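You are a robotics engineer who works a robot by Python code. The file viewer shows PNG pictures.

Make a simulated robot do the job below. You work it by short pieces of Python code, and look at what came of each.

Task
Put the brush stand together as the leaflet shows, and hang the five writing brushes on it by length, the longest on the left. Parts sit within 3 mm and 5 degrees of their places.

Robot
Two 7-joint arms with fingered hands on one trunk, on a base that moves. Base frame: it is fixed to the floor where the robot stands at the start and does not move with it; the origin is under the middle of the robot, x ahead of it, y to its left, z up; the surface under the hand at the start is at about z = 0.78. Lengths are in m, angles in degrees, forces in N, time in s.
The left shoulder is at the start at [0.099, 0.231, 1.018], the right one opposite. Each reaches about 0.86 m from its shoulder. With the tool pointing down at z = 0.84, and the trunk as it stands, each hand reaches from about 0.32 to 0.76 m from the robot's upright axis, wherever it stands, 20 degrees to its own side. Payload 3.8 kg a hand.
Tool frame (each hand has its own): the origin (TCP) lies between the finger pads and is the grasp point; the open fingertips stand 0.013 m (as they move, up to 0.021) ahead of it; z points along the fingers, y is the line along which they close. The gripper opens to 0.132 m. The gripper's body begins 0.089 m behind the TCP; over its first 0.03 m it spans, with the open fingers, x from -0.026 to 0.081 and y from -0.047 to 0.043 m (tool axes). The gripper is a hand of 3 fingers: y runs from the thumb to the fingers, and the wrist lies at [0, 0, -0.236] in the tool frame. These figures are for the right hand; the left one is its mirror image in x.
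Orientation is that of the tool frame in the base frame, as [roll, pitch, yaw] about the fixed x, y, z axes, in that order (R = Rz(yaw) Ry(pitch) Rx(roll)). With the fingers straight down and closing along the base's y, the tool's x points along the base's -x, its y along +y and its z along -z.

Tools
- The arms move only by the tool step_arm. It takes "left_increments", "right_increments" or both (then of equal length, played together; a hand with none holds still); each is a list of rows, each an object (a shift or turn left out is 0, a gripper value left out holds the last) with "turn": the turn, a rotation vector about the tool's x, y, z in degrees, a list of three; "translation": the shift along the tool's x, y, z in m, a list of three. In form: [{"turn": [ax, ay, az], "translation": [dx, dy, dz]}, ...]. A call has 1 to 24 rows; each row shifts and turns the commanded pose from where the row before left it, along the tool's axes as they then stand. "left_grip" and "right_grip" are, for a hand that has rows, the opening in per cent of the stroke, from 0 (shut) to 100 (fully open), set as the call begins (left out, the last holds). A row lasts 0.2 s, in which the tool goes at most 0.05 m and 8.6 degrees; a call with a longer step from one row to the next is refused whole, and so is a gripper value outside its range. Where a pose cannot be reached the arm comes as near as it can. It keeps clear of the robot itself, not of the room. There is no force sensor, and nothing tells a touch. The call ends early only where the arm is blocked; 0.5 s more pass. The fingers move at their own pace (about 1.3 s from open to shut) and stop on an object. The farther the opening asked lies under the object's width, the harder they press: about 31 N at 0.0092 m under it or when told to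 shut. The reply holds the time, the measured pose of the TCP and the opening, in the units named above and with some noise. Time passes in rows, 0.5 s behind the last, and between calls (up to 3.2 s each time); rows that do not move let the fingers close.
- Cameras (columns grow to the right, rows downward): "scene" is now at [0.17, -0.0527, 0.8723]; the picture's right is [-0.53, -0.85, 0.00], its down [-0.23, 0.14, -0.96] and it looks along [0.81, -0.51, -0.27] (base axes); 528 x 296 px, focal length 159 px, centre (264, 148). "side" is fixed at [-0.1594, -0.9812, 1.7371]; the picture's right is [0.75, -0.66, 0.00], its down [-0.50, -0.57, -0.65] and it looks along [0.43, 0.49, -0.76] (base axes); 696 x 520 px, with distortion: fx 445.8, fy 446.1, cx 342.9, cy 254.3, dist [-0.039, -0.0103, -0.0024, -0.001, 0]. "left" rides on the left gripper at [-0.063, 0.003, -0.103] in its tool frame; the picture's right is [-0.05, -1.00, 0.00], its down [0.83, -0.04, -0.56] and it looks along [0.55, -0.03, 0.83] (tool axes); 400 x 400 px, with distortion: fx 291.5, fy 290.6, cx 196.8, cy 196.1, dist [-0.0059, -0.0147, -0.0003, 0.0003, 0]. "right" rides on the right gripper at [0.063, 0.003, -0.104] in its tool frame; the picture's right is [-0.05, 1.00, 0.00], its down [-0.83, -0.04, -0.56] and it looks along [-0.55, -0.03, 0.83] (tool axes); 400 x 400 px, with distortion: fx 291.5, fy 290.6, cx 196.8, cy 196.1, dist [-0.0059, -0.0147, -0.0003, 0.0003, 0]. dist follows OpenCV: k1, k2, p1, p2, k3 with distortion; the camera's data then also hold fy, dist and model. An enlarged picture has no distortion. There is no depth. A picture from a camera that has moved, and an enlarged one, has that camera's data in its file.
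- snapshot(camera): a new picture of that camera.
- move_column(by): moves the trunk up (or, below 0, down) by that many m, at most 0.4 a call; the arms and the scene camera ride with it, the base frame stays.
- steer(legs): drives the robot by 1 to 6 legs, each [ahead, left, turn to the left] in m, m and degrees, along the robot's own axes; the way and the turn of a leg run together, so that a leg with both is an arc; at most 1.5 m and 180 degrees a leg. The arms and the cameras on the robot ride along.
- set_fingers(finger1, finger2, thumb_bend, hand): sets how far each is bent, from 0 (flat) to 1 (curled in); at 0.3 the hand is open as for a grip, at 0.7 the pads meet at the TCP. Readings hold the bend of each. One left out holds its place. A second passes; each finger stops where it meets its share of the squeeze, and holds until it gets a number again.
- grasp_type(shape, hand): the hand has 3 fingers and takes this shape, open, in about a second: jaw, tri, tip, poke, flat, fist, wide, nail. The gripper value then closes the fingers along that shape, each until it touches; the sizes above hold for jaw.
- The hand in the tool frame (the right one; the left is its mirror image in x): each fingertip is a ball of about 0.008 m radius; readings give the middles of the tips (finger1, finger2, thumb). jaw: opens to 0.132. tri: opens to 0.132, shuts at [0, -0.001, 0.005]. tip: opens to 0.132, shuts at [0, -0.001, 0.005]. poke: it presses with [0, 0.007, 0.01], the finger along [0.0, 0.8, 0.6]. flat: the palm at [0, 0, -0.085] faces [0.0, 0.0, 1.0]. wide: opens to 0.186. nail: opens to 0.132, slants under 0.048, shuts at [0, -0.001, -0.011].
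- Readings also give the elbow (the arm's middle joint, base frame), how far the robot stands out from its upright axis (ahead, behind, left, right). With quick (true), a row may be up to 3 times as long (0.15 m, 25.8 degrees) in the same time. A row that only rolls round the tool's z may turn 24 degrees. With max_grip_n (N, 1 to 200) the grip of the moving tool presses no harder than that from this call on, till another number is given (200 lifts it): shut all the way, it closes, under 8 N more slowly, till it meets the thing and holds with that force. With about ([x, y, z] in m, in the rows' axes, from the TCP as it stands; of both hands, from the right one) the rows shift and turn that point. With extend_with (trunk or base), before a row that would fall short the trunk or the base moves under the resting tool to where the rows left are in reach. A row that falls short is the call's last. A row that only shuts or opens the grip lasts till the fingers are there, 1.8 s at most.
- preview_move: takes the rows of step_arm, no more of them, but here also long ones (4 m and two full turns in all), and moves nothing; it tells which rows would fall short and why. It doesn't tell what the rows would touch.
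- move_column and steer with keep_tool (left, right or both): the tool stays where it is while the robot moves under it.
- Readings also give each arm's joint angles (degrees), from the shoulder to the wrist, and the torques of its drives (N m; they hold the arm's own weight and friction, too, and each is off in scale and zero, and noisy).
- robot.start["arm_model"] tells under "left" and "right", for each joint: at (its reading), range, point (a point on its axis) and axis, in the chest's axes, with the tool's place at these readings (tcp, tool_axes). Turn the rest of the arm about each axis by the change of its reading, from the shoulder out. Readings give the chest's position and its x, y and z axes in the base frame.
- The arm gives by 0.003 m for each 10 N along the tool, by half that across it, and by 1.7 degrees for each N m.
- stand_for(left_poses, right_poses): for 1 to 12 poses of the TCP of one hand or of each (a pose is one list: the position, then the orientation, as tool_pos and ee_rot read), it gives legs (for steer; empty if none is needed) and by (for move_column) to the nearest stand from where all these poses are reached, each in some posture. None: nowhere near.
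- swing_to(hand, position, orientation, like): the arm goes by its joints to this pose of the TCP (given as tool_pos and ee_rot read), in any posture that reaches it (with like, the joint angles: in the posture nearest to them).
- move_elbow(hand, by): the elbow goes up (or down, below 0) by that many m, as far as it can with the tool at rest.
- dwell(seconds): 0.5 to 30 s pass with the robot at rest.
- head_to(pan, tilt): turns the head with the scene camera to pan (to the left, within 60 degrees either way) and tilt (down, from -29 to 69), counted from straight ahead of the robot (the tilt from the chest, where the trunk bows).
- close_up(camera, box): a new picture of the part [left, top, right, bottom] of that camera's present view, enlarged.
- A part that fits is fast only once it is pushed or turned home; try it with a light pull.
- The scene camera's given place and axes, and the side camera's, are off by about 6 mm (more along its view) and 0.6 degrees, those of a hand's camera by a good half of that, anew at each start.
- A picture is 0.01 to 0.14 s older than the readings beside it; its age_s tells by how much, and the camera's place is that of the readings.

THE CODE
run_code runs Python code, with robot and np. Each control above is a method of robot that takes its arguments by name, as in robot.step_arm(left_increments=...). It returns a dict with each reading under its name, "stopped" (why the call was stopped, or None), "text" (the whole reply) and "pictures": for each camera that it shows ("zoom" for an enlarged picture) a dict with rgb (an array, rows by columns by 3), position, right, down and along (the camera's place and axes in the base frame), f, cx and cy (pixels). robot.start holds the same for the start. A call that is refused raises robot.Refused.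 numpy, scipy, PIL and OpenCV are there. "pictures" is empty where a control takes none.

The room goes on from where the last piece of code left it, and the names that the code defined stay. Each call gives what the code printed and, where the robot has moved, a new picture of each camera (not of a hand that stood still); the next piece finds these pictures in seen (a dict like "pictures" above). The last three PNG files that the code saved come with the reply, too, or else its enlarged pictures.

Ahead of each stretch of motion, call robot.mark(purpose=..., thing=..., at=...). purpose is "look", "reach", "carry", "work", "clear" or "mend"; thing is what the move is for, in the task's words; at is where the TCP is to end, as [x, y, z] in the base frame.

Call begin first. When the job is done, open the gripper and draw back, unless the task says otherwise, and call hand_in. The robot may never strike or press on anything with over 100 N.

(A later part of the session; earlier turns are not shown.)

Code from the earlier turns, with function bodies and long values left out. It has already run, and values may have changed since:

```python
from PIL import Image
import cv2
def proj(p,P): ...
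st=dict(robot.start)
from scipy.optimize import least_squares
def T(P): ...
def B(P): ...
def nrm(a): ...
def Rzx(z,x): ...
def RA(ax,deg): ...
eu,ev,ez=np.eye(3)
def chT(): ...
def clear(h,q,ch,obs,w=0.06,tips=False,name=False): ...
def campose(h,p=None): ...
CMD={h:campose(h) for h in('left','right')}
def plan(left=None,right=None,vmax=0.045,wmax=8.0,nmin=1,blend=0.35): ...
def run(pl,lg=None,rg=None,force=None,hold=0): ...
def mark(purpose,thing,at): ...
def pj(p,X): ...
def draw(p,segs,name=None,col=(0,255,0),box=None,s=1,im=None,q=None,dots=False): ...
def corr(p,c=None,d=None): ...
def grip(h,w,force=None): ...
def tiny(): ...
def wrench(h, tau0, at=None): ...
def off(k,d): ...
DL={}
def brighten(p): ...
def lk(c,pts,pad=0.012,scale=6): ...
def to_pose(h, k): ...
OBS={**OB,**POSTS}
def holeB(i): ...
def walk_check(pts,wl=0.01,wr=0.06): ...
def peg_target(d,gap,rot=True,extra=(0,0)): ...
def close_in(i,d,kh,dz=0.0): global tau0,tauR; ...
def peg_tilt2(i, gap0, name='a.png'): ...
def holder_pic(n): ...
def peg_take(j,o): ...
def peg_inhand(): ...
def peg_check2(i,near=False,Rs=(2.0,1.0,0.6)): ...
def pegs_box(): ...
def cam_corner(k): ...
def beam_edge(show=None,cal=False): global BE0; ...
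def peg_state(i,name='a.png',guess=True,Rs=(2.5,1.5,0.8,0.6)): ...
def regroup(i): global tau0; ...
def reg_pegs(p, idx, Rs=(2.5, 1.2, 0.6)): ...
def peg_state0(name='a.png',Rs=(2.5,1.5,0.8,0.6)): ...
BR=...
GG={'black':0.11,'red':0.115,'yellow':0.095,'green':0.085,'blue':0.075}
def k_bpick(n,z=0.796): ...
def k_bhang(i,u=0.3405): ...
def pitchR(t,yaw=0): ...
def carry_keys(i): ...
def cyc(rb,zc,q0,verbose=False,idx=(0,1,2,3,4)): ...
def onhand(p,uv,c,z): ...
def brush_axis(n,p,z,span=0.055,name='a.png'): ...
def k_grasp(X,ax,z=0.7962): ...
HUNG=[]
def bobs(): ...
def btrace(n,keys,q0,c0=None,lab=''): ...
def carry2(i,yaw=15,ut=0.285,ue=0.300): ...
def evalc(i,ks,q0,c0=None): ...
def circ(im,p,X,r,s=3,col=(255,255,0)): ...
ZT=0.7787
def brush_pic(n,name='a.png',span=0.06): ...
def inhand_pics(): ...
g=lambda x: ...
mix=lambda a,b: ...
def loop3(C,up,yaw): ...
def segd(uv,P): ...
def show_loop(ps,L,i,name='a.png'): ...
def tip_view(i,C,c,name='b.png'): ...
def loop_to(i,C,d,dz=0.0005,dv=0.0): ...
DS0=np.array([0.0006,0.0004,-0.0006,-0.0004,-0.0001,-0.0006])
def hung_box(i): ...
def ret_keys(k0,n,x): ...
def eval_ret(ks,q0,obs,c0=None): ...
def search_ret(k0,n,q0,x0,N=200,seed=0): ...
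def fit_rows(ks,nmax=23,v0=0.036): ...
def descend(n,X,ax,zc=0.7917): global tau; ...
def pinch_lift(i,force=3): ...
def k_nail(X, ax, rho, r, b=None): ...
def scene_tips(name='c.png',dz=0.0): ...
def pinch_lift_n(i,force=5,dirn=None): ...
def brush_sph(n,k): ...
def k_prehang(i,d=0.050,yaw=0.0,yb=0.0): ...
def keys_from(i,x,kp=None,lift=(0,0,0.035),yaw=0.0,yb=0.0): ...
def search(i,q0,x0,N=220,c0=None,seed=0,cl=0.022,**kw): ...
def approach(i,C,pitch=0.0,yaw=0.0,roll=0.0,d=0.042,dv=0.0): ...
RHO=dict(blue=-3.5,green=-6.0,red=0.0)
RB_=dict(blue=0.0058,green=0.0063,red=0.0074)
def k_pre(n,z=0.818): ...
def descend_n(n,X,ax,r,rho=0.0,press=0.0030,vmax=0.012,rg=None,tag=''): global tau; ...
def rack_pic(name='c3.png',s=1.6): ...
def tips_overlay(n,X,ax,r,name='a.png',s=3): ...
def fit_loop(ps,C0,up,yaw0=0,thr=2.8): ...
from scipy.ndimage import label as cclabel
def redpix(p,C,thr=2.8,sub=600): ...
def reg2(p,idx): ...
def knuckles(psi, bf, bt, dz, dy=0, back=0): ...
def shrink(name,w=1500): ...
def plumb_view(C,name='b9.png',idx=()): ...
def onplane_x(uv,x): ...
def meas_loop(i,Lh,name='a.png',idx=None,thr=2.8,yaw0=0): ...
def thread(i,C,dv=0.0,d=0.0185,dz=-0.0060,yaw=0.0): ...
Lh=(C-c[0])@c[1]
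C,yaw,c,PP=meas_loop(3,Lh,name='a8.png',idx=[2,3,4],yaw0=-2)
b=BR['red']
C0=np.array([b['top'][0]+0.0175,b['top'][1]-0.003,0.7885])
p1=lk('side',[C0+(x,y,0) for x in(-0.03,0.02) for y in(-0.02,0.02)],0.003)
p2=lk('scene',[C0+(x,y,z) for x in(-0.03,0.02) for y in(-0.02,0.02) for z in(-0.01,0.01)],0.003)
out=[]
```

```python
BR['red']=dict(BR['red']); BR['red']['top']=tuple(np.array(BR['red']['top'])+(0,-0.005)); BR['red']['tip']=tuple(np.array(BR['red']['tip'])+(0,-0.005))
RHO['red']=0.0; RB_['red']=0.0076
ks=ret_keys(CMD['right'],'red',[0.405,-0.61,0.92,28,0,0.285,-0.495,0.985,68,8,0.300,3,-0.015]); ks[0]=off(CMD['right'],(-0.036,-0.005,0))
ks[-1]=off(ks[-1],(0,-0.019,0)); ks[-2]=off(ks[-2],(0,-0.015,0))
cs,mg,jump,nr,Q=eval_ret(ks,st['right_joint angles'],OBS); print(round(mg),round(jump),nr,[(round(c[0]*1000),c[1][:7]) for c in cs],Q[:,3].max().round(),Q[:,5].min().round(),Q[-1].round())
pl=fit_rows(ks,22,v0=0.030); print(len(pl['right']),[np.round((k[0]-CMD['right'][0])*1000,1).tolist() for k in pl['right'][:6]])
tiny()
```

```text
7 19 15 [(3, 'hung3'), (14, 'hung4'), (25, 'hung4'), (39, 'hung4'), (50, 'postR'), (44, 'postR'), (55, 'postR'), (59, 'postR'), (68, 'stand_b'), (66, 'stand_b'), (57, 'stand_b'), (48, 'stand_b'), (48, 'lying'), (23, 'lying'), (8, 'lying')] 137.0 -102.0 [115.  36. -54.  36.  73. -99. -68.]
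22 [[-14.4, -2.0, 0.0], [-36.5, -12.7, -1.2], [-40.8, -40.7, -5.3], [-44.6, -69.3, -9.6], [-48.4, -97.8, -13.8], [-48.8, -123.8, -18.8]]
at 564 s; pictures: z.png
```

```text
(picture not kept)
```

```python
mark('mend','red brush',ks[-1][0]-(0,0,0.026))
run(pl,hold=1)
DL.pop('right',None); DL['side']=DS0.copy()
p,z,c=brush_pic('red'); X,ax,r=brush_axis('red',p,z,span=0.045,name='a3.png')
print('axis in tool',(X-c[0])@c[1],ax@c[1])
def red_tilt(X,ax,name='r.png',y0=20):
    C0=X+ax*(GG['red']+0.0165); ps=[lk('right',[C0+(x,y,0) for x in(-0.02,0.02) for y in(-0.015,0.015)],0.003)]
    Cr,yr,Lr=fit_loop(ps,C0,ax,yaw0=y0,thr=2.6); p=ps[0]; uv=pj(p,Lr); l,t=np.maximum(uv.mean(0)-(130,110),0)
    a=draw(brighten(p),list(zip(Lr[:-1],Lr[1:])),box=(l,t,l+260,t+220),s=2.2,dots=True,col=(0,160,255)); Image.fromarray(a).save(name); return yr
red_tilt(X,ax,y0=35); scene_tips('c3.png',dz=0.0)
```

```text
right at [ 0.4271 -0.5733  0.8205] err [-0.9  0.4  2.5] [ 0.27 -0.22  0.3 ] w 0.0131 q [114  36 -53  37  71 -99 -68] elb [ 0.145 -0.664  1.015]
axis v -0.5529 yaw 1.39 r 7.40
axis in tool [-0.0014  0.0202  0.0341] [-1.     -0.0053  0.004 ]
  loop [ 0.5139 -0.5564  0.8141] yaw 49.0 [(616, 1.08)]
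at 569 s; pictures: scene, right, side, a3.png, r.png, c3.png
```

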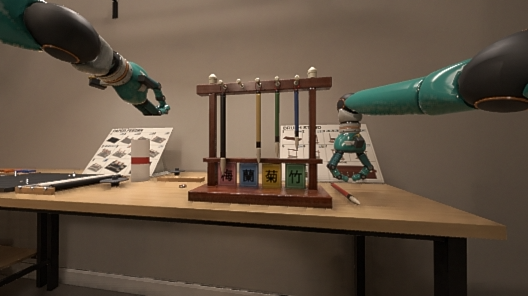

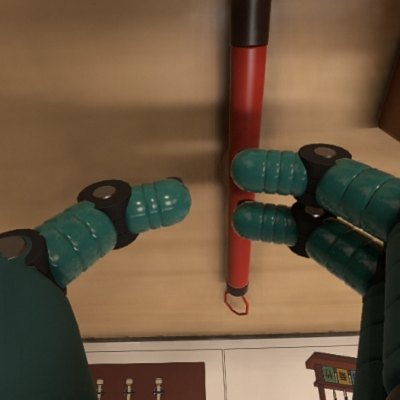

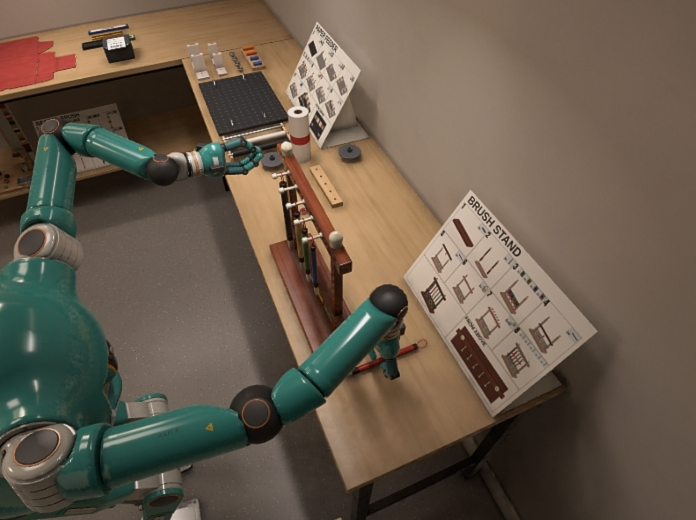

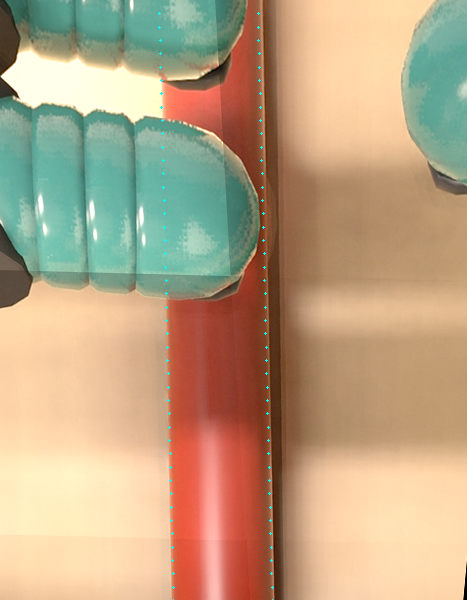

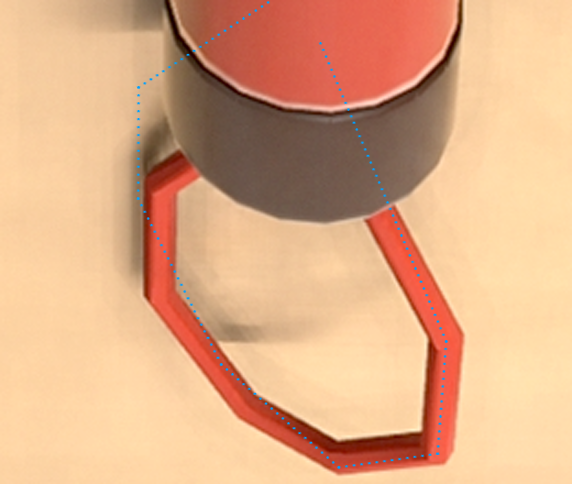

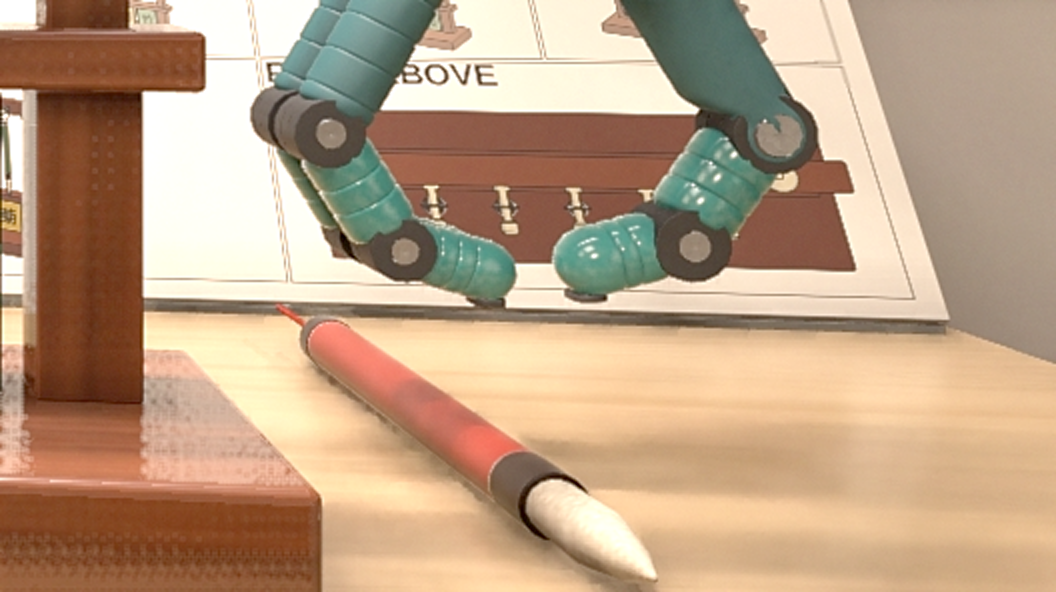

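```python
def red_tilt(X,ax,name='r.png',y0=20):
    C0=X+ax*(GG['red']+0.0165); p=lk('right',[C0+(x,y,0) for x in(-0.02,0.02) for y in(-0.015,0.015)],0.003)
    im=p['rgb'].astype(float); m=(im[...,0]+3>2.4*(im[...,1]+3))&(im[...,0]>40); lb,k=cclabel(m); sz=np.bincount(lb.ravel()); sz[0]=0
    from scipy.ndimage import binary_opening
    fat=binary_opening(m,np.ones((25,25))); keep=[j for j in range(1,k+1) if sz[j]>100 and not fat[lb==j].any()]
    yy,xx=np.nonzero(np.isin(lb,keep)); uv=np.c_[xx,yy].astype(float)[::4]; sc=p['f']/np.linalg.norm(T(corr(p)['position'])-C0)/1000
    Lf=lambda x:loop3(C0+ax*x[0]/1000+ev*x[1]/1000+ez*x[2]/1000,ax,x[3])
    s=least_squares(lambda x:np.r_[segd(uv,pj(p,Lf(x)))/sc/np.sqrt(len(uv))*10,x[1]*0.1,x[2]*0.5],[0,0,0,y0],loss='soft_l1'); x=s.x; Lr=Lf(x)
    print('  tilt %.1f'%x[3],x[:3].round(1),'res %.2f'%np.median(segd(uv,pj(p,Lr))/sc)); w=pj(p,Lr); l,t=np.maximum(w.mean(0)-(130,110),0)
    Image.fromarray(draw(brighten(p),list(zip(Lr[:-1],Lr[1:])),box=(l,t,l+260,t+220),s=2.2,dots=True,col=(0,160,255))).save(name); return x[3]
tl=red_tilt(X,ax,y0=35)
```

```text
tilt 35.9 [-0.2 -1.1  2.4] res 0.46
at 569 s; pictures: r.png
```

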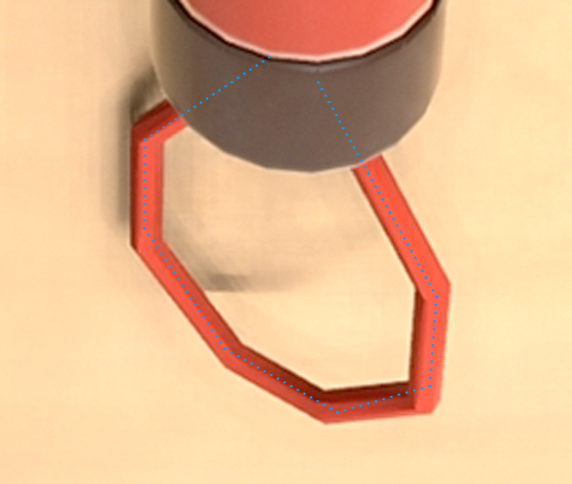

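```python
tau=list(st['right_joint torques'])
R=Rzx(-ez,-ax); kg=(np.r_[X[:2],0.793]-R[:,1]*0.0219,R); cmd=to_pose('right',kg); cmd=(np.r_[cmd[0][:2],0.7900],cmd[1])
run(plan(right=[cmd],vmax=0.010),rg=0.020,hold=1)
print(wrench('right',tau),st['right_fingertips'])
p,z,c=brush_pic('red'); X2,ax2,r=brush_axis('red',p,z,span=0.045,name='a3.png'); print('axis in tool',(X2-c[0])@c[1])
tl=red_tilt(X2,ax2,y0=35); scene_tips('c3.png',dz=0.008)
```

```text
right at [ 0.43   -0.5752  0.7924] err [ 0.5 -0.   2.4] [ 0.   -0.17  0.5 ] w 0.0199 q [112  34 -53  34  70 -97 -69] elb [ 0.146 -0.662  1.002]
(array([0.3, 0.5, 1.3]), array([-0.09, -0.08, -0.06])) [[0.0125, 0.0179, -0.0105], [-0.0121, 0.0179, -0.0114], [0.0007, -0.0194, -0.012]]
axis v -0.5531 yaw 0.47 r 7.30
axis in tool [0.0013 0.0222 0.0058]
  tilt 36.3 [1.  1.1 2.2] res 0.49
at 570 s; pictures: scene, right, side, a3.png, r.png, c3.png
```

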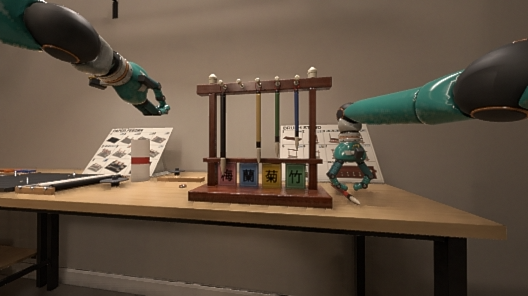

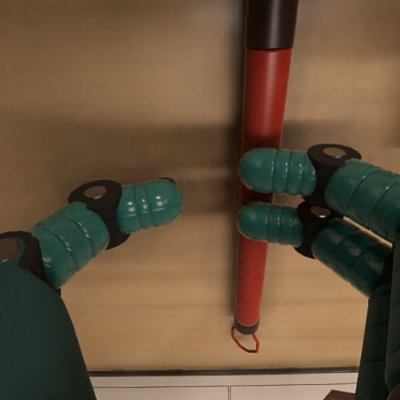

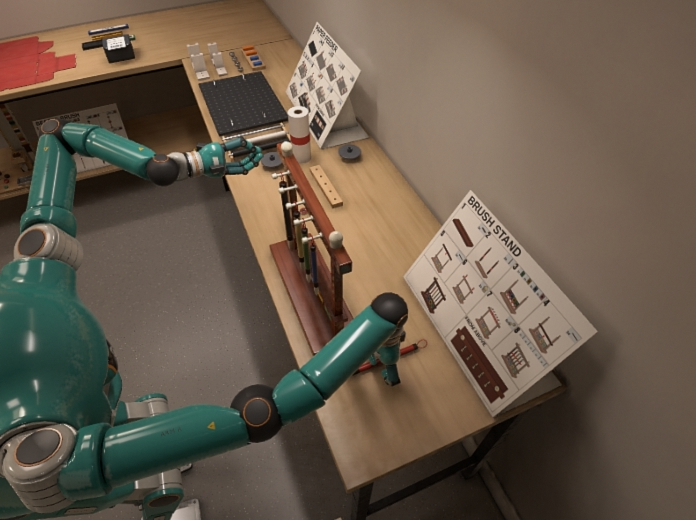

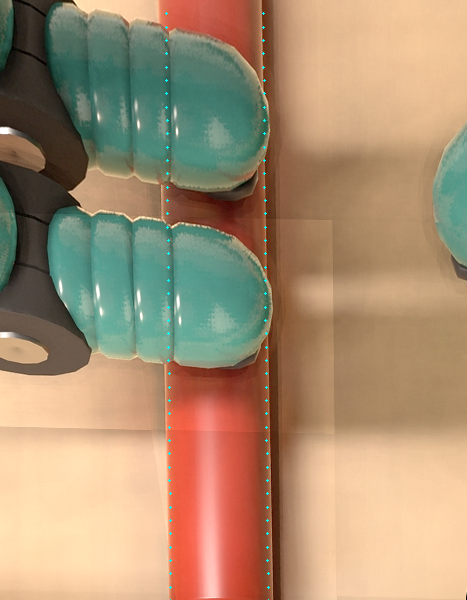

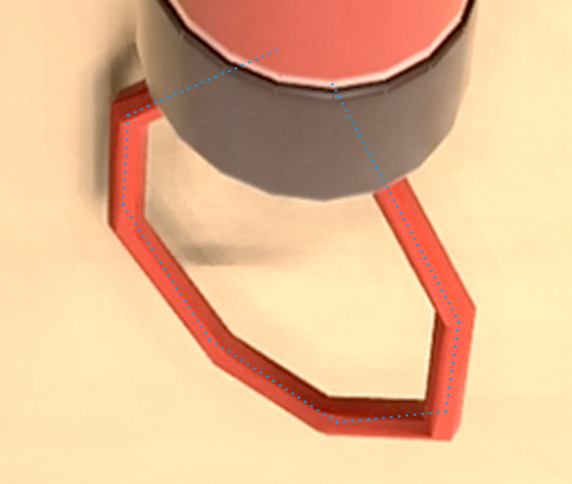

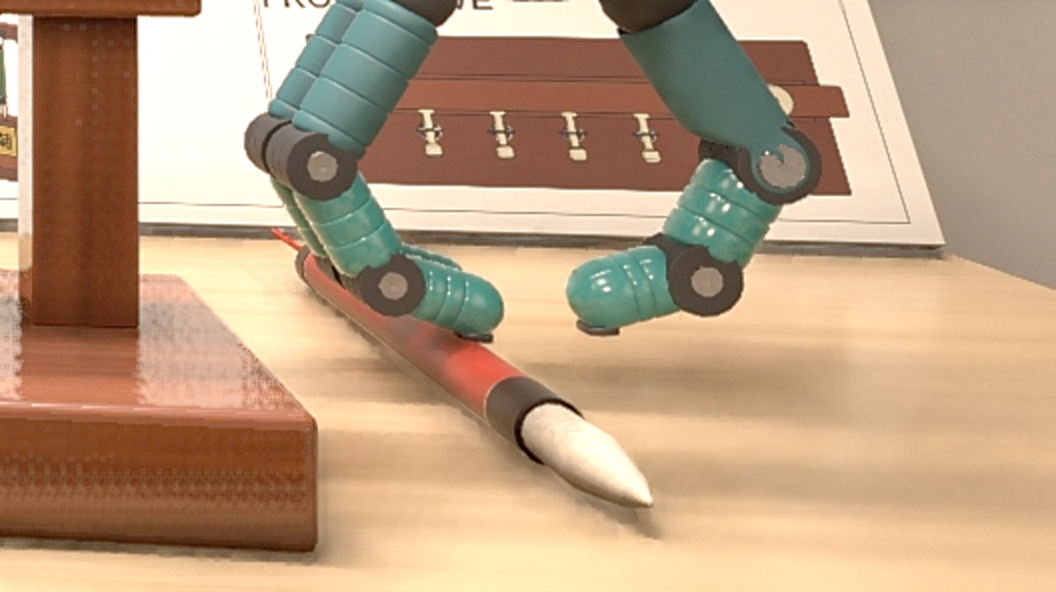

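```python
run(plan(right=[off(CMD['right'],(0,0.009,-0.0005))],vmax=0.004),hold=1)
print(wrench('right',tau))
BR['red']['top']=tuple(np.array(BR['red']['top'])+(0,0.0045)); BR['red']['tip']=tuple(np.array(BR['red']['tip'])+(0,0.0045))
p,z,c=brush_pic('red'); X2,ax2,r=brush_axis('red',p,z,span=0.045,name='a3.png'); print('axis in tool',(X2-c[0])@c[1])
tl=red_tilt(X2,ax2,y0=8); scene_tips('c3.png',dz=0.008)
```

```text
right at [ 0.4297 -0.566   0.7911] err [0.2 0.2 1.6] [ 0.03 -0.04  0.28] w 0.0201 q [113  33 -53  32  70 -97 -69] elb [ 0.144 -0.654  1.003]
(array([-0.8,  0.3,  1.9]), array([ 0.12, -0.07, -0.06]))
axis v -0.5493 yaw 0.70 r 8.40
axis in tool [0.0013 0.0168 0.0045]
  tilt 3.1 [-0.4  0.9  1.4] res 0.48
at 572 s; pictures: scene, right, side, a3.png, r.png, c3.png
```

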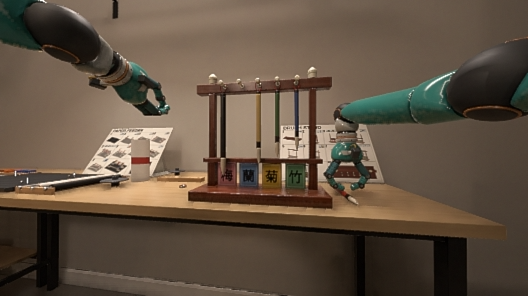

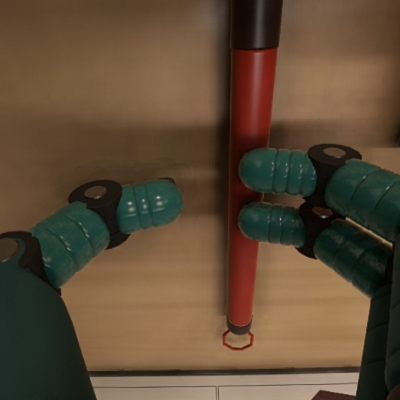

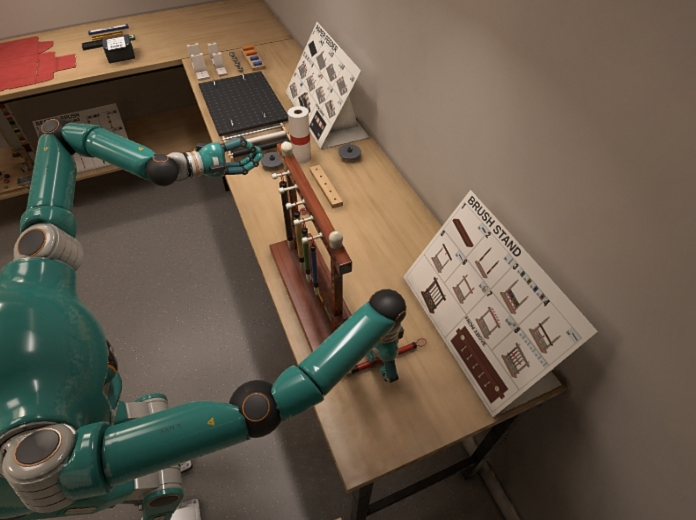

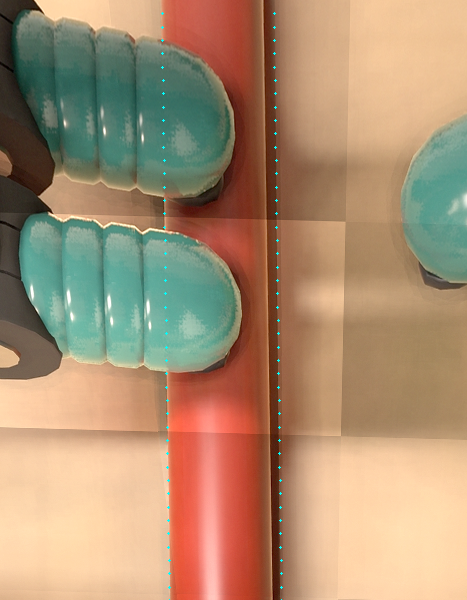

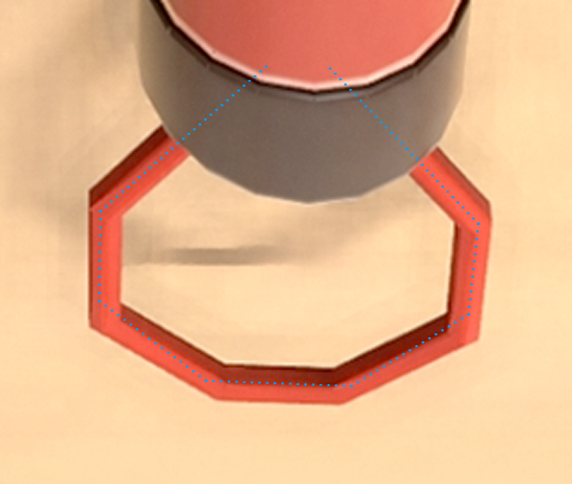

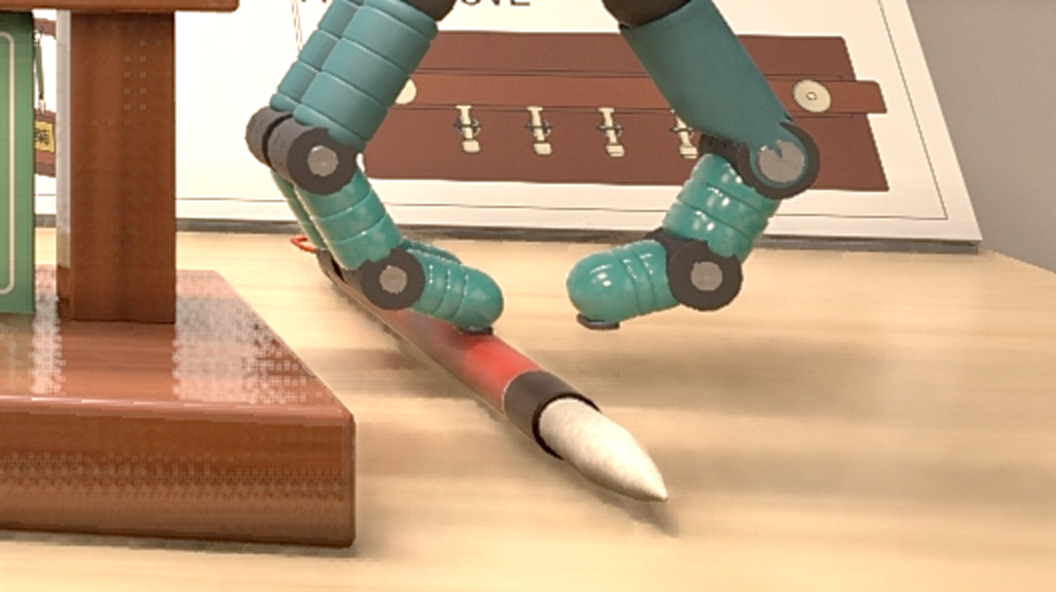

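```python
X=np.array([0.428,-0.5486,ZT+0.008]); ax=nrm(np.array([1,0.015,0]))
kg,d=k_nail(X,ax,-2.0,0.0075); cmd=to_pose('right',kg); cmd=(np.r_[cmd[0][:2],kg[0][2]-0.003],cmd[1]); k0=CMD['right']
ks=[off(k0,(0,0,0.0065)),(np.r_[cmd[0][:2],k0[0][2]+0.0065],cmd[1]),cmd]
cs,mg,jump,nr,Q=eval_ret(ks,st['right_joint angles'],{k:OBS[k] for k in('stand_beam','postR','stand_low')}); print(round(mg),[(round(c[0]*1000),c[1][:7]) for c in cs],Q[-1].round(),cmd[0]-k0[0])
mark('reach','red brush',kg[0])
run(plan(right=ks,vmax=0.007,blend=0.25),hold=1)
print(wrench('right',tau), campose('right')[0]-kg[0], st['right_fingertips'])
p,z,c=brush_pic('red'); X2,ax2,r=brush_axis('red',p,z,span=0.035,name='a4.png'); print('axis in tool',(X2-c[0])@c[1],ax2@c[1])
tl=red_tilt(X2,ax2,y0=3); scene_tips('c4.png',dz=0.016)
```

```text
20 [(31, 'stand_l')] [111.  32. -52.  34.  71. -95. -67.] [-0.0017  0.0161 -0.0141]
right at [ 0.4273 -0.5496  0.778 ] err [-0.5  0.5  2.5] [-0.05 -0.06  0.04] w 0.0199 q [111  32 -52  34  70 -95 -67] elb [ 0.145 -0.65   0.993]
(array([ 0.1, -0.9,  1.1]), array([0.14, 0.02, 0.03])) [-0.0007  0.0003 -0.0005] [[0.0115, 0.0174, -0.0107], [-0.0116, 0.0182, -0.0104], [0.0007, -0.0194, -0.012]]
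axis v -0.5482 yaw 1.04 r 7.50
axis in tool [-0.0008  0.0017 -0.0085] [-1.      0.0076  0.0003]
  tilt -0.2 [-1.1  0.4  2.1] res 0.51
at 573 s; pictures: scene, right, side, a4.png, r.png, c4.png
```

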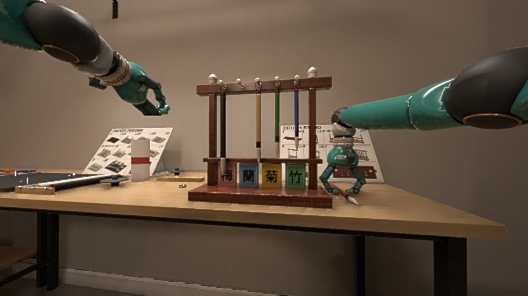

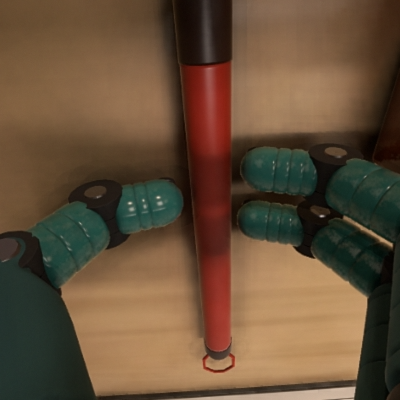

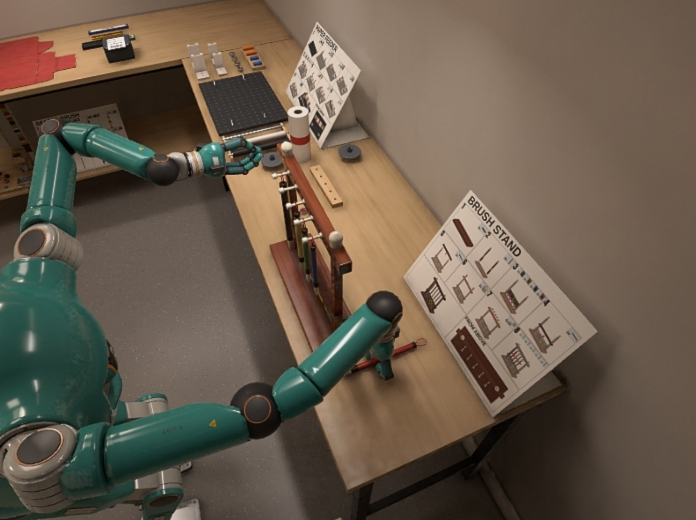

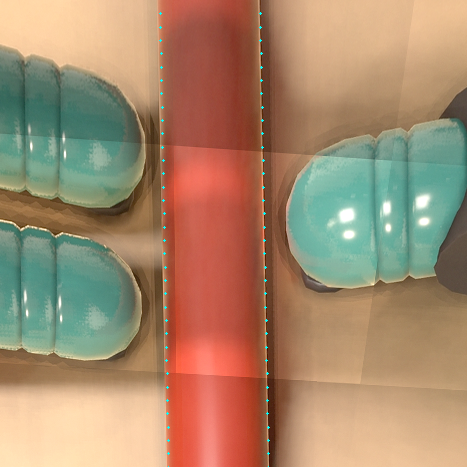

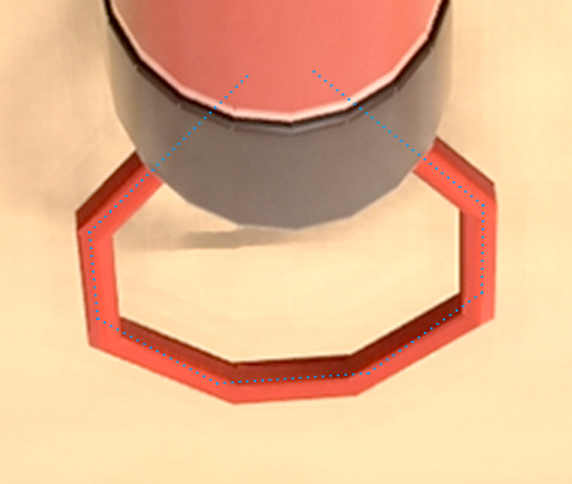

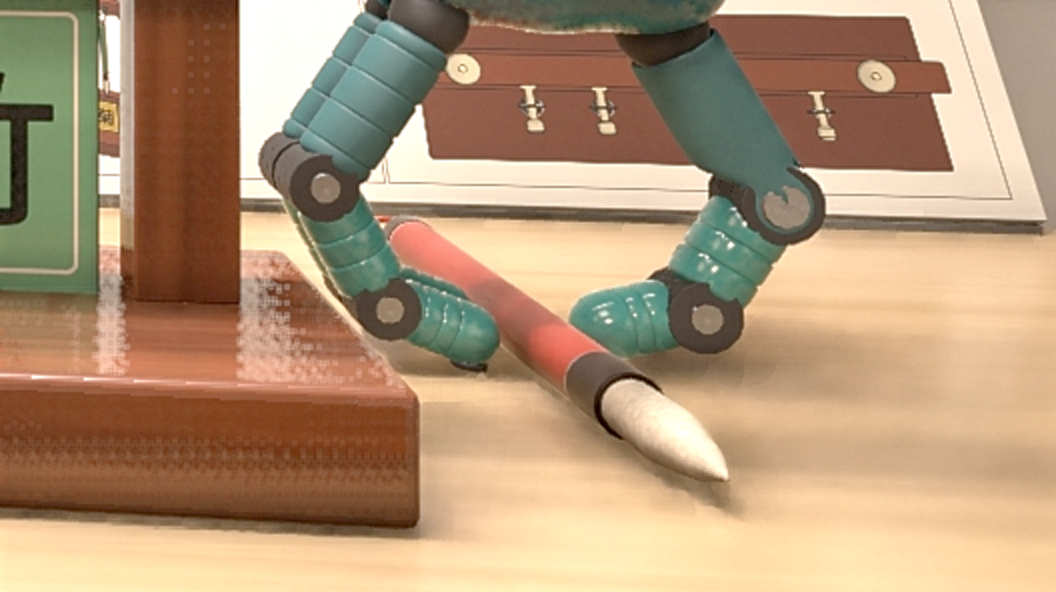

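```python
pinch_lift_n(1)
```

```text
right at [ 0.4272 -0.5498  0.7777] err [-0.6  0.3  2.3] [-0.07 -0.05  0.02] w 0.0126 q [111  32 -52  34  70 -95 -67] elb [ 0.145 -0.65   0.993]
   tips [[0.0122, 0.0128, -0.0113], [-0.0116, 0.0127, -0.0108], [0.0007, -0.016, -0.0137]]
(array([-0.3, -0.2,  0.3]), array([-0.01, -0.07, -0.06]))
right at [ 0.4278 -0.5486  0.7939] err [-0.   2.1  2.5] [-0.16 -0.14 -0.13] w 0.0111 q [112  32 -51  34  70 -97 -67] elb [ 0.144 -0.647  1.004]
[[0.0122, 0.0128, -0.0113], [-0.0116, 0.0127, -0.0108], [0.0007, -0.016, -0.0137]] [0.72, 0.72, 0.55]
at 576 s; pictures: scene, right, side, c.png, b.png, a.png
```

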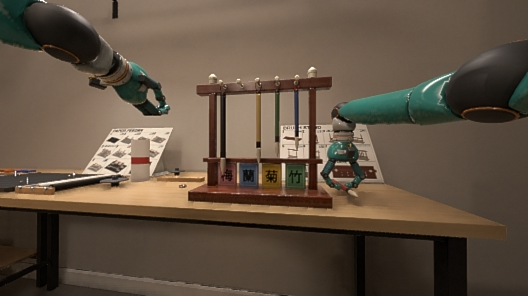

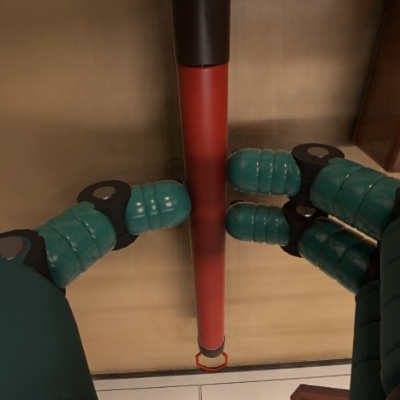

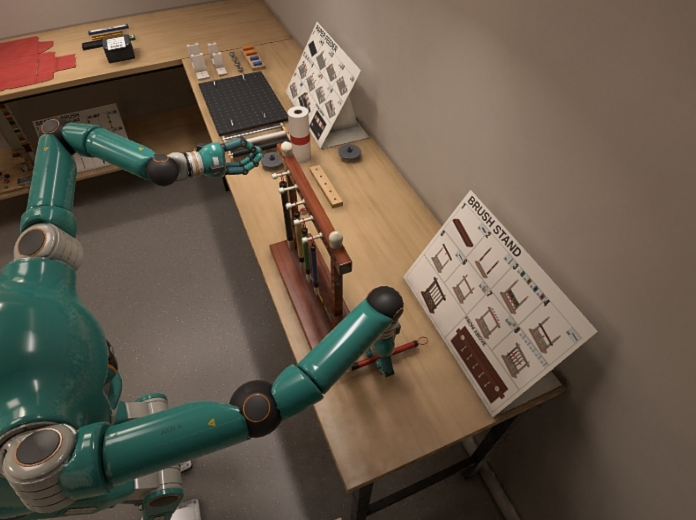

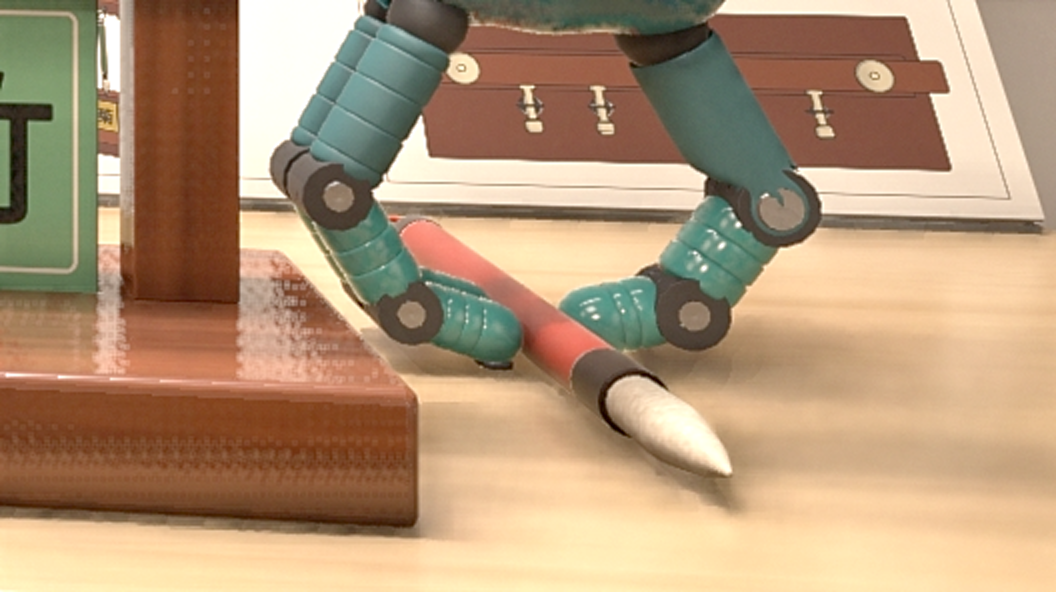

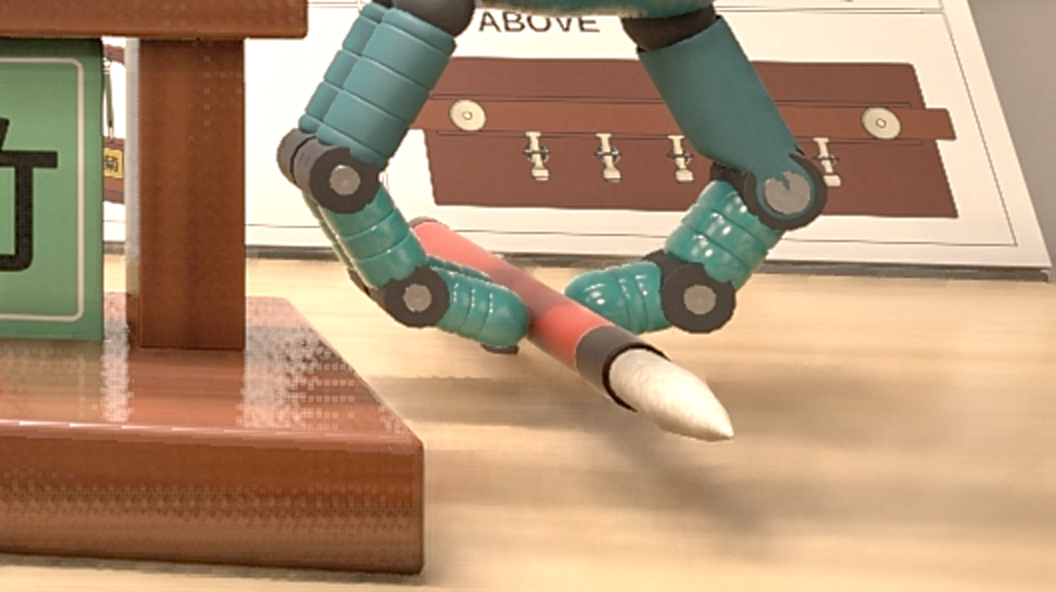

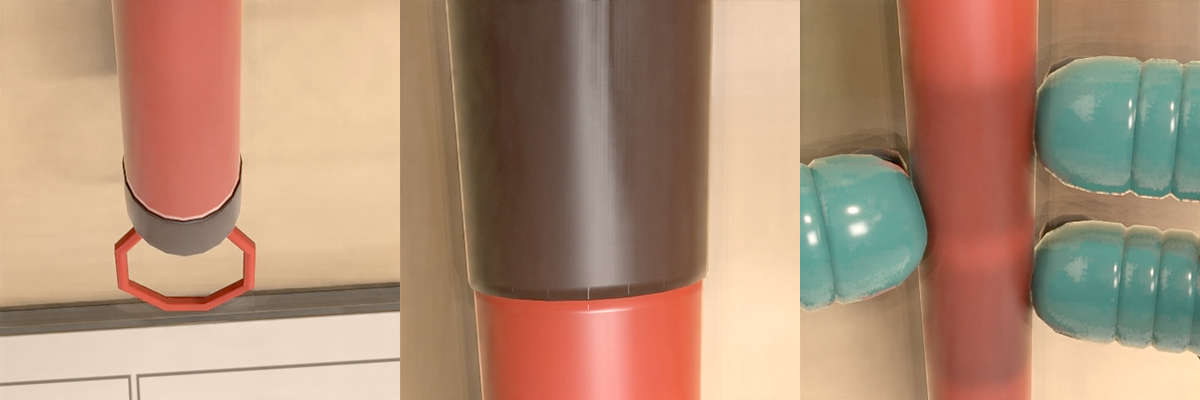

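```python
OBS.pop('lying'); ZB=-0.0085
q0=st['right_joint angles']
x1=search(1,q0,[0.395,-0.62,0.93,28,-2,0.29,-0.53,-0.005,80,2,0.286,8],N=160,yaw=0.0,yb=-0.002,lift=(-0.003,-0.018,0.03))
ks=keys_from(1,x1,yaw=0.0,yb=-0.002,lift=(-0.003,-0.018,0.03)); Q=btrace('red',ks,q0); print(Q[::2].round().astype(int))
ch=chT(); print([(round(c_[0]*1000),c_[1][:7]) for c_ in [clear('right',q,ch,OBS,0.02,tips=True,name=True) for q in Q]])
tiny()
```

```text
159 [0.419, -0.586, 0.934, 24.009, -2.98, 0.287, -0.534, 0.002, 79.78, 0.002, 0.283, 5.297] 6.74
 19 rows; arm 34 stand_beam 2 ; brush [(79, 'table'), (92, 'stand'), (92, 'stand'), (88, 'stand'), (86, 'stand'), (65, 'stand'), (42, 'stand'), (32, 'stand'), (28, 'stand'), (41, 'stand'), (46, 'pegro'), (22, 'pegro'), (26, 'pegro'), (31, 'pegro'), (31, 'pegro'), (13, 'pegro'), (3, 'pegro')]
   j4max 140.0 j6min -110.0 margin 4 jump 15.0 qend [ 113.   13.  -73.   95.  -11. -105.   -4.]
[[ 113   35  -51   37   71  -99  -66]
 [ 110   48  -48   65   69  -99  -52]
 [ 108   56  -46   88   63  -97  -39]
 [ 103   63  -45  111   52  -93  -25]
 [  99   65  -47  128   36  -94  -14]
 [  98   62  -54  139   16 -100   -8]
 [ 101   50  -63  137    1 -108   -7]
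 [ 106   35  -69  126   -7 -110   -7]
 [ 110   21  -73  111  -11 -108   -5]
 [ 113   13  -73   95  -11 -105   -4]]
[(18, 'table'), (35, 'stand_b'), (34, 'stand_b'), (37, 'stand_b'), (42, 'stand_b'), (44, 'stand_b'), (52, 'postR'), (57, 'postR'), (64, 'postR'), (63, 'postR'), (60, 'postR'), (57, 'postR'), (40, 'hung4'), (31, 'hung4'), (33, 'hung4'), (33, 'hung3'), (29, 'hung2'), (16, 'hung2'), (17, 'hung0')]
at 576 s; pictures: z.png
```

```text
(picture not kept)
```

```python
run(fit_rows(ks,23,v0=0.036),hold=1); print(st['right_fingertips'])
DL.pop('right',None)
_redpix=redpix
def redpix(p,C,thr=2.8,sub=600):
    # as before, but without the red handle (any fat red patch)
    from scipy.ndimage import binary_opening,binary_dilation
    im=p['rgb'].astype(float); R_,G_,B_=im[...,0],im[...,1],im[...,2]; m=(R_+3>thr*(G_+3))&(R_>40)&(G_<1.55*B_+6)
    c0=np.ravel(pj(p,C)); sc=p['f']/np.linalg.norm(T(corr(p)['position'])-C)/1000; k=int(4*sc)|1
    fat=cv2.dilate(cv2.morphologyEx(m.astype(np.uint8),cv2.MORPH_OPEN,np.ones((k,k),np.uint8)),np.ones((k,k),np.uint8))>0
    yy,xx=np.mgrid[:m.shape[0],:m.shape[1]]; m&=(np.hypot(xx-c0[0],yy-c0[1])<17*sc)&~fat
    if p['cam']=='right': m&=yy>c0[1]-6*sc
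    lb,k=cclabel(m); sz=np.bincount(lb.ravel()); sz[0]=0; m=np.isin(lb,np.nonzero(sz>0.15*sz.max())[0])
    yy,xx=np.nonzero(m); uv=np.c_[xx,yy].astype(float); return uv[::max(1,len(uv)//sub)],sc
C,yaw,c,PP=meas_loop(1,np.array([-GG['red']-0.016,-0.002,ZB]),name='a5.png')
pz=tip_view(1,C,c,'b5.png'); plumb_view(C,'c5.png',idx=(0,2))
```

```text
right at [ 0.3142 -0.2487  0.983 ] err [-2.   1.5  2.7] [ 0.02 -0.05  0.2 ] w 0.0108 q [ 115   13  -73   95  -10 -106   -3] elb [ 0.131 -0.544  0.972]
[[0.0121, 0.0119, -0.0103], [-0.012, 0.0127, -0.0109], [0.0007, -0.016, -0.0137]]
  cam on pegs 366 [2.3 1.9 0.2] [-0.11 -0.05 -0.34]
  cam on pegs 128 [ 2.1 -2.3 -1. ] [0.05 0.23 0.31]
  cam on pegs 135 [ 2.2 -2.7 -0.8] [0.07 0.34 0.33]
  cam on pegs 132 [ 2.1 -3.  -0.8] [0.08 0.42 0.3 ]
  loop [ 0.306  -0.2535  1.1059] yaw 2.2 [(290, 0.28), (622, 0.51)]
  loop from peg (u from face, v, z) mm [-51.6  -1.3   2.1]  in hand [-123.    -4.7   -8. ]
at 581 s; pictures: scene, right, side, a5.png, b5.png, c5.png
```

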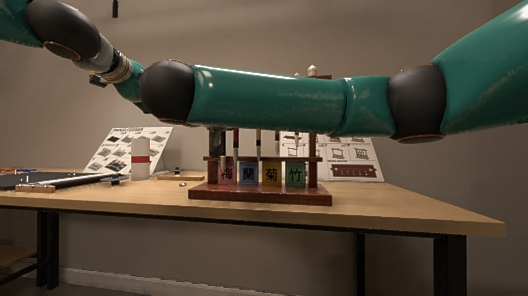

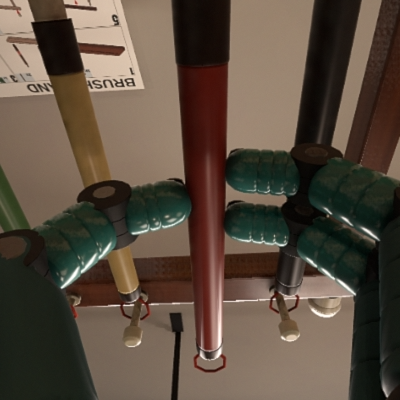

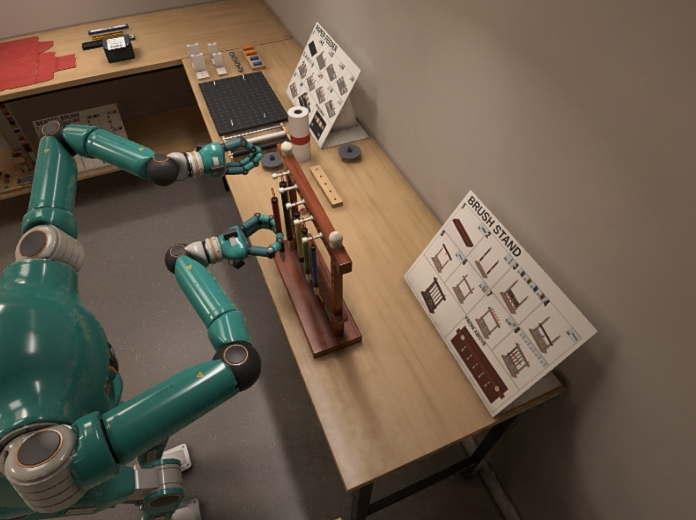

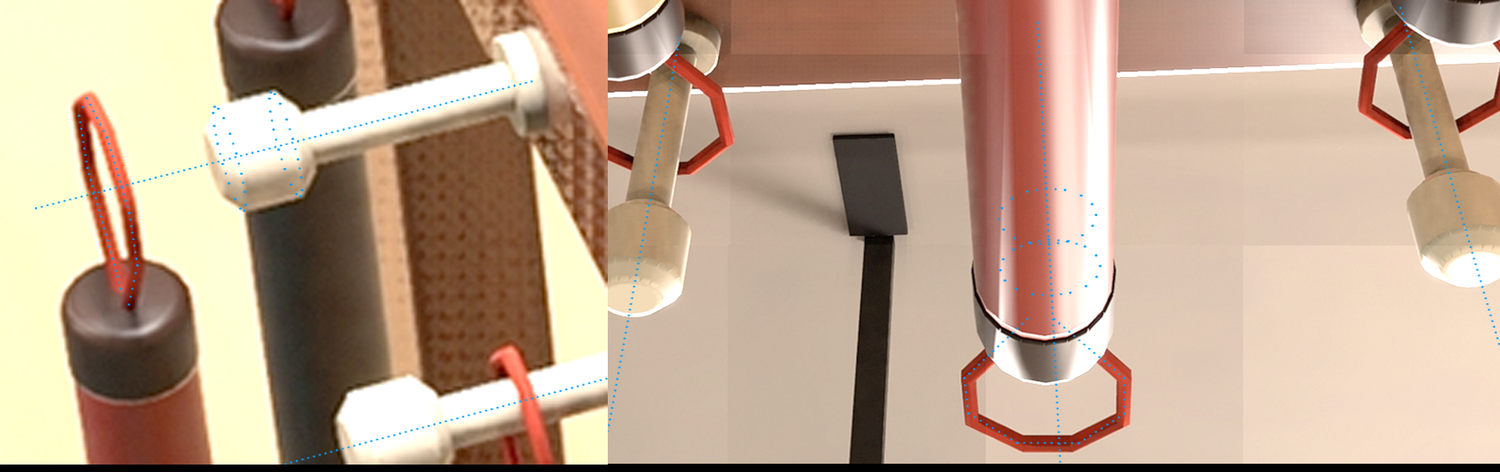

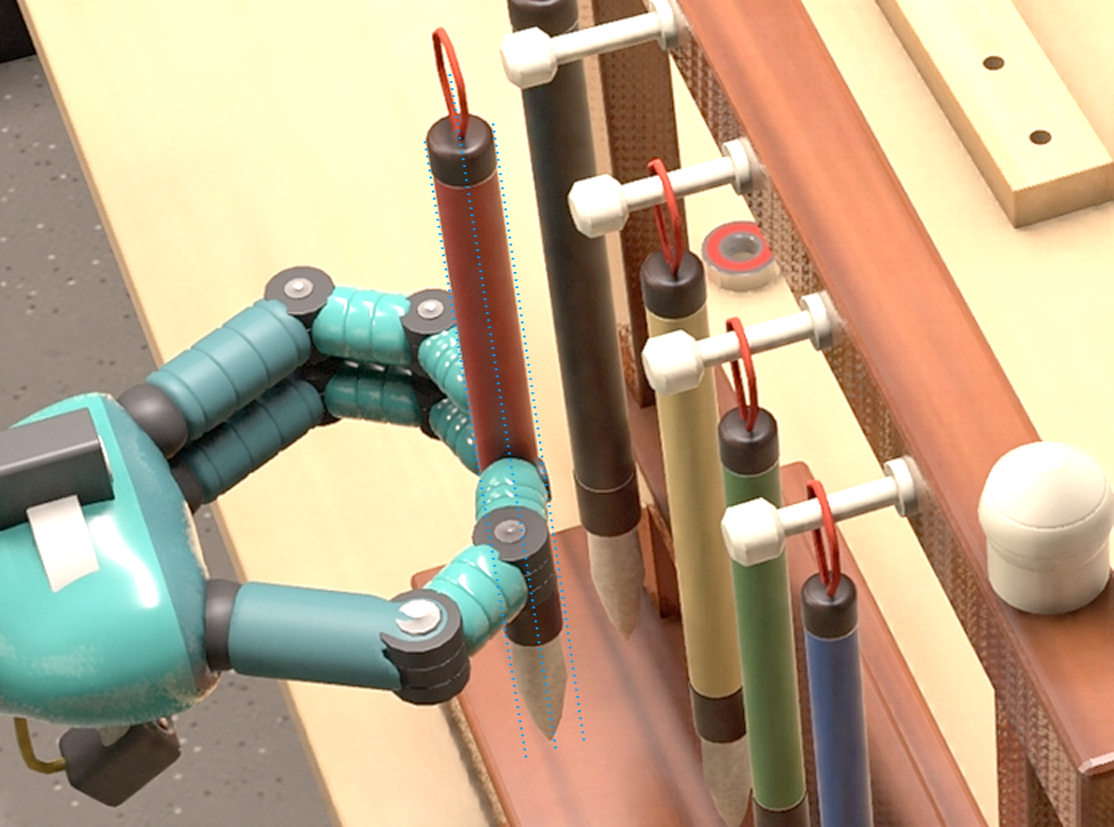

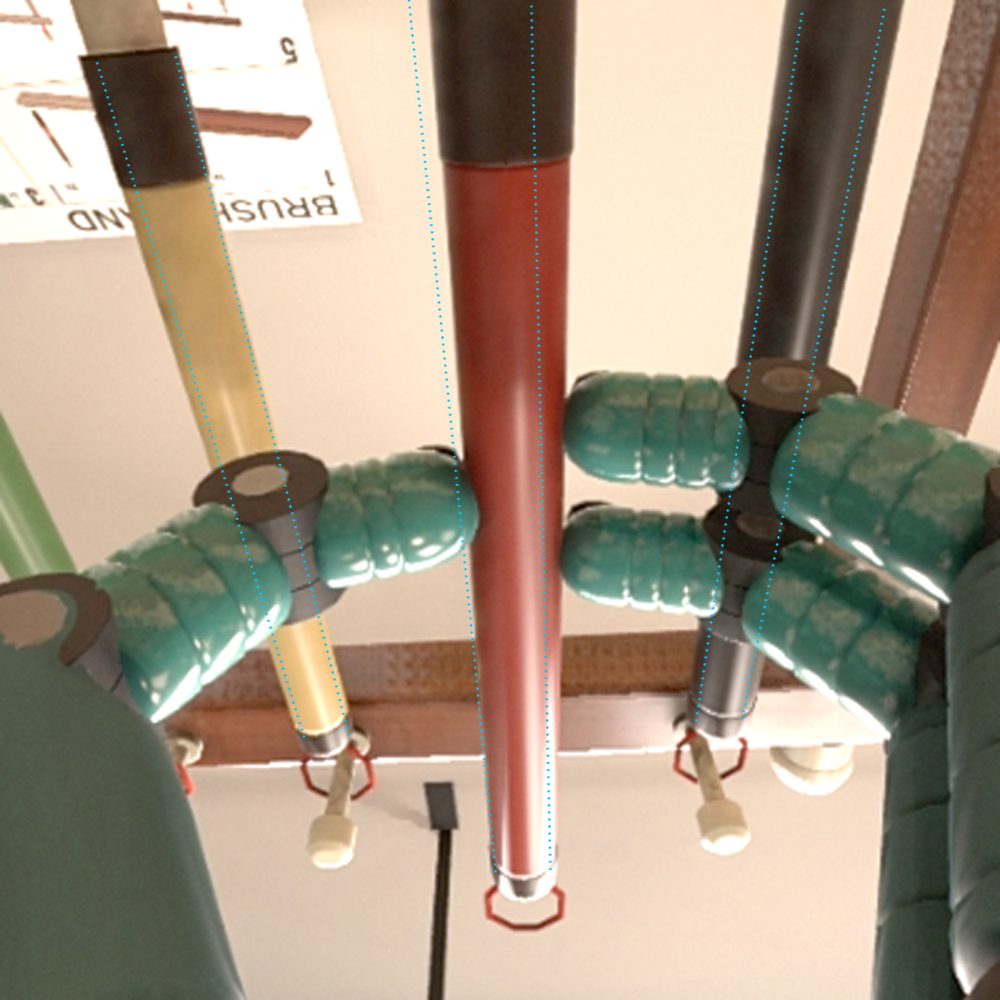

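```python
Lh=(C-c[0])@c[1]
approach(1,C,roll=-1.1,yaw=-0.5,dv=0.0002)
C,yaw,c,PP=meas_loop(1,Lh,name='a6.png'); plumb_view(C,'c6.png',idx=(0,2))
```

```text
right at [ 0.3245 -0.2498  0.9809] err [-1.3  1.2  2.2] [-0.07 -0.34  0.18] w 0.0108 q [ 115   14  -74   93  -10 -104   -4] elb [ 0.132 -0.545  0.969]
  cam on pegs 358 [2.4 1.9 0. ] [-0.1  -0.05 -0.35]
  cam on pegs 134 [ 1.  -2.8 -1.5] [0.14 0.49 0.3 ]
  cam on pegs 134 [ 0.8 -3.  -1.4] [0.2  0.54 0.28]
  cam on pegs 134 [ 0.7 -3.2 -1.3] [0.26 0.57 0.26]
  loop [ 0.315  -0.2516  1.103 ] yaw 1.9 [(272, 0.29), (666, 0.5)]
  loop from peg (u from face, v, z) mm [-42.7   0.6  -0.9]  in hand [-122.1   -4.3   -8.8]
at 582 s; pictures: scene, right, side, a6.png, c6.png
```

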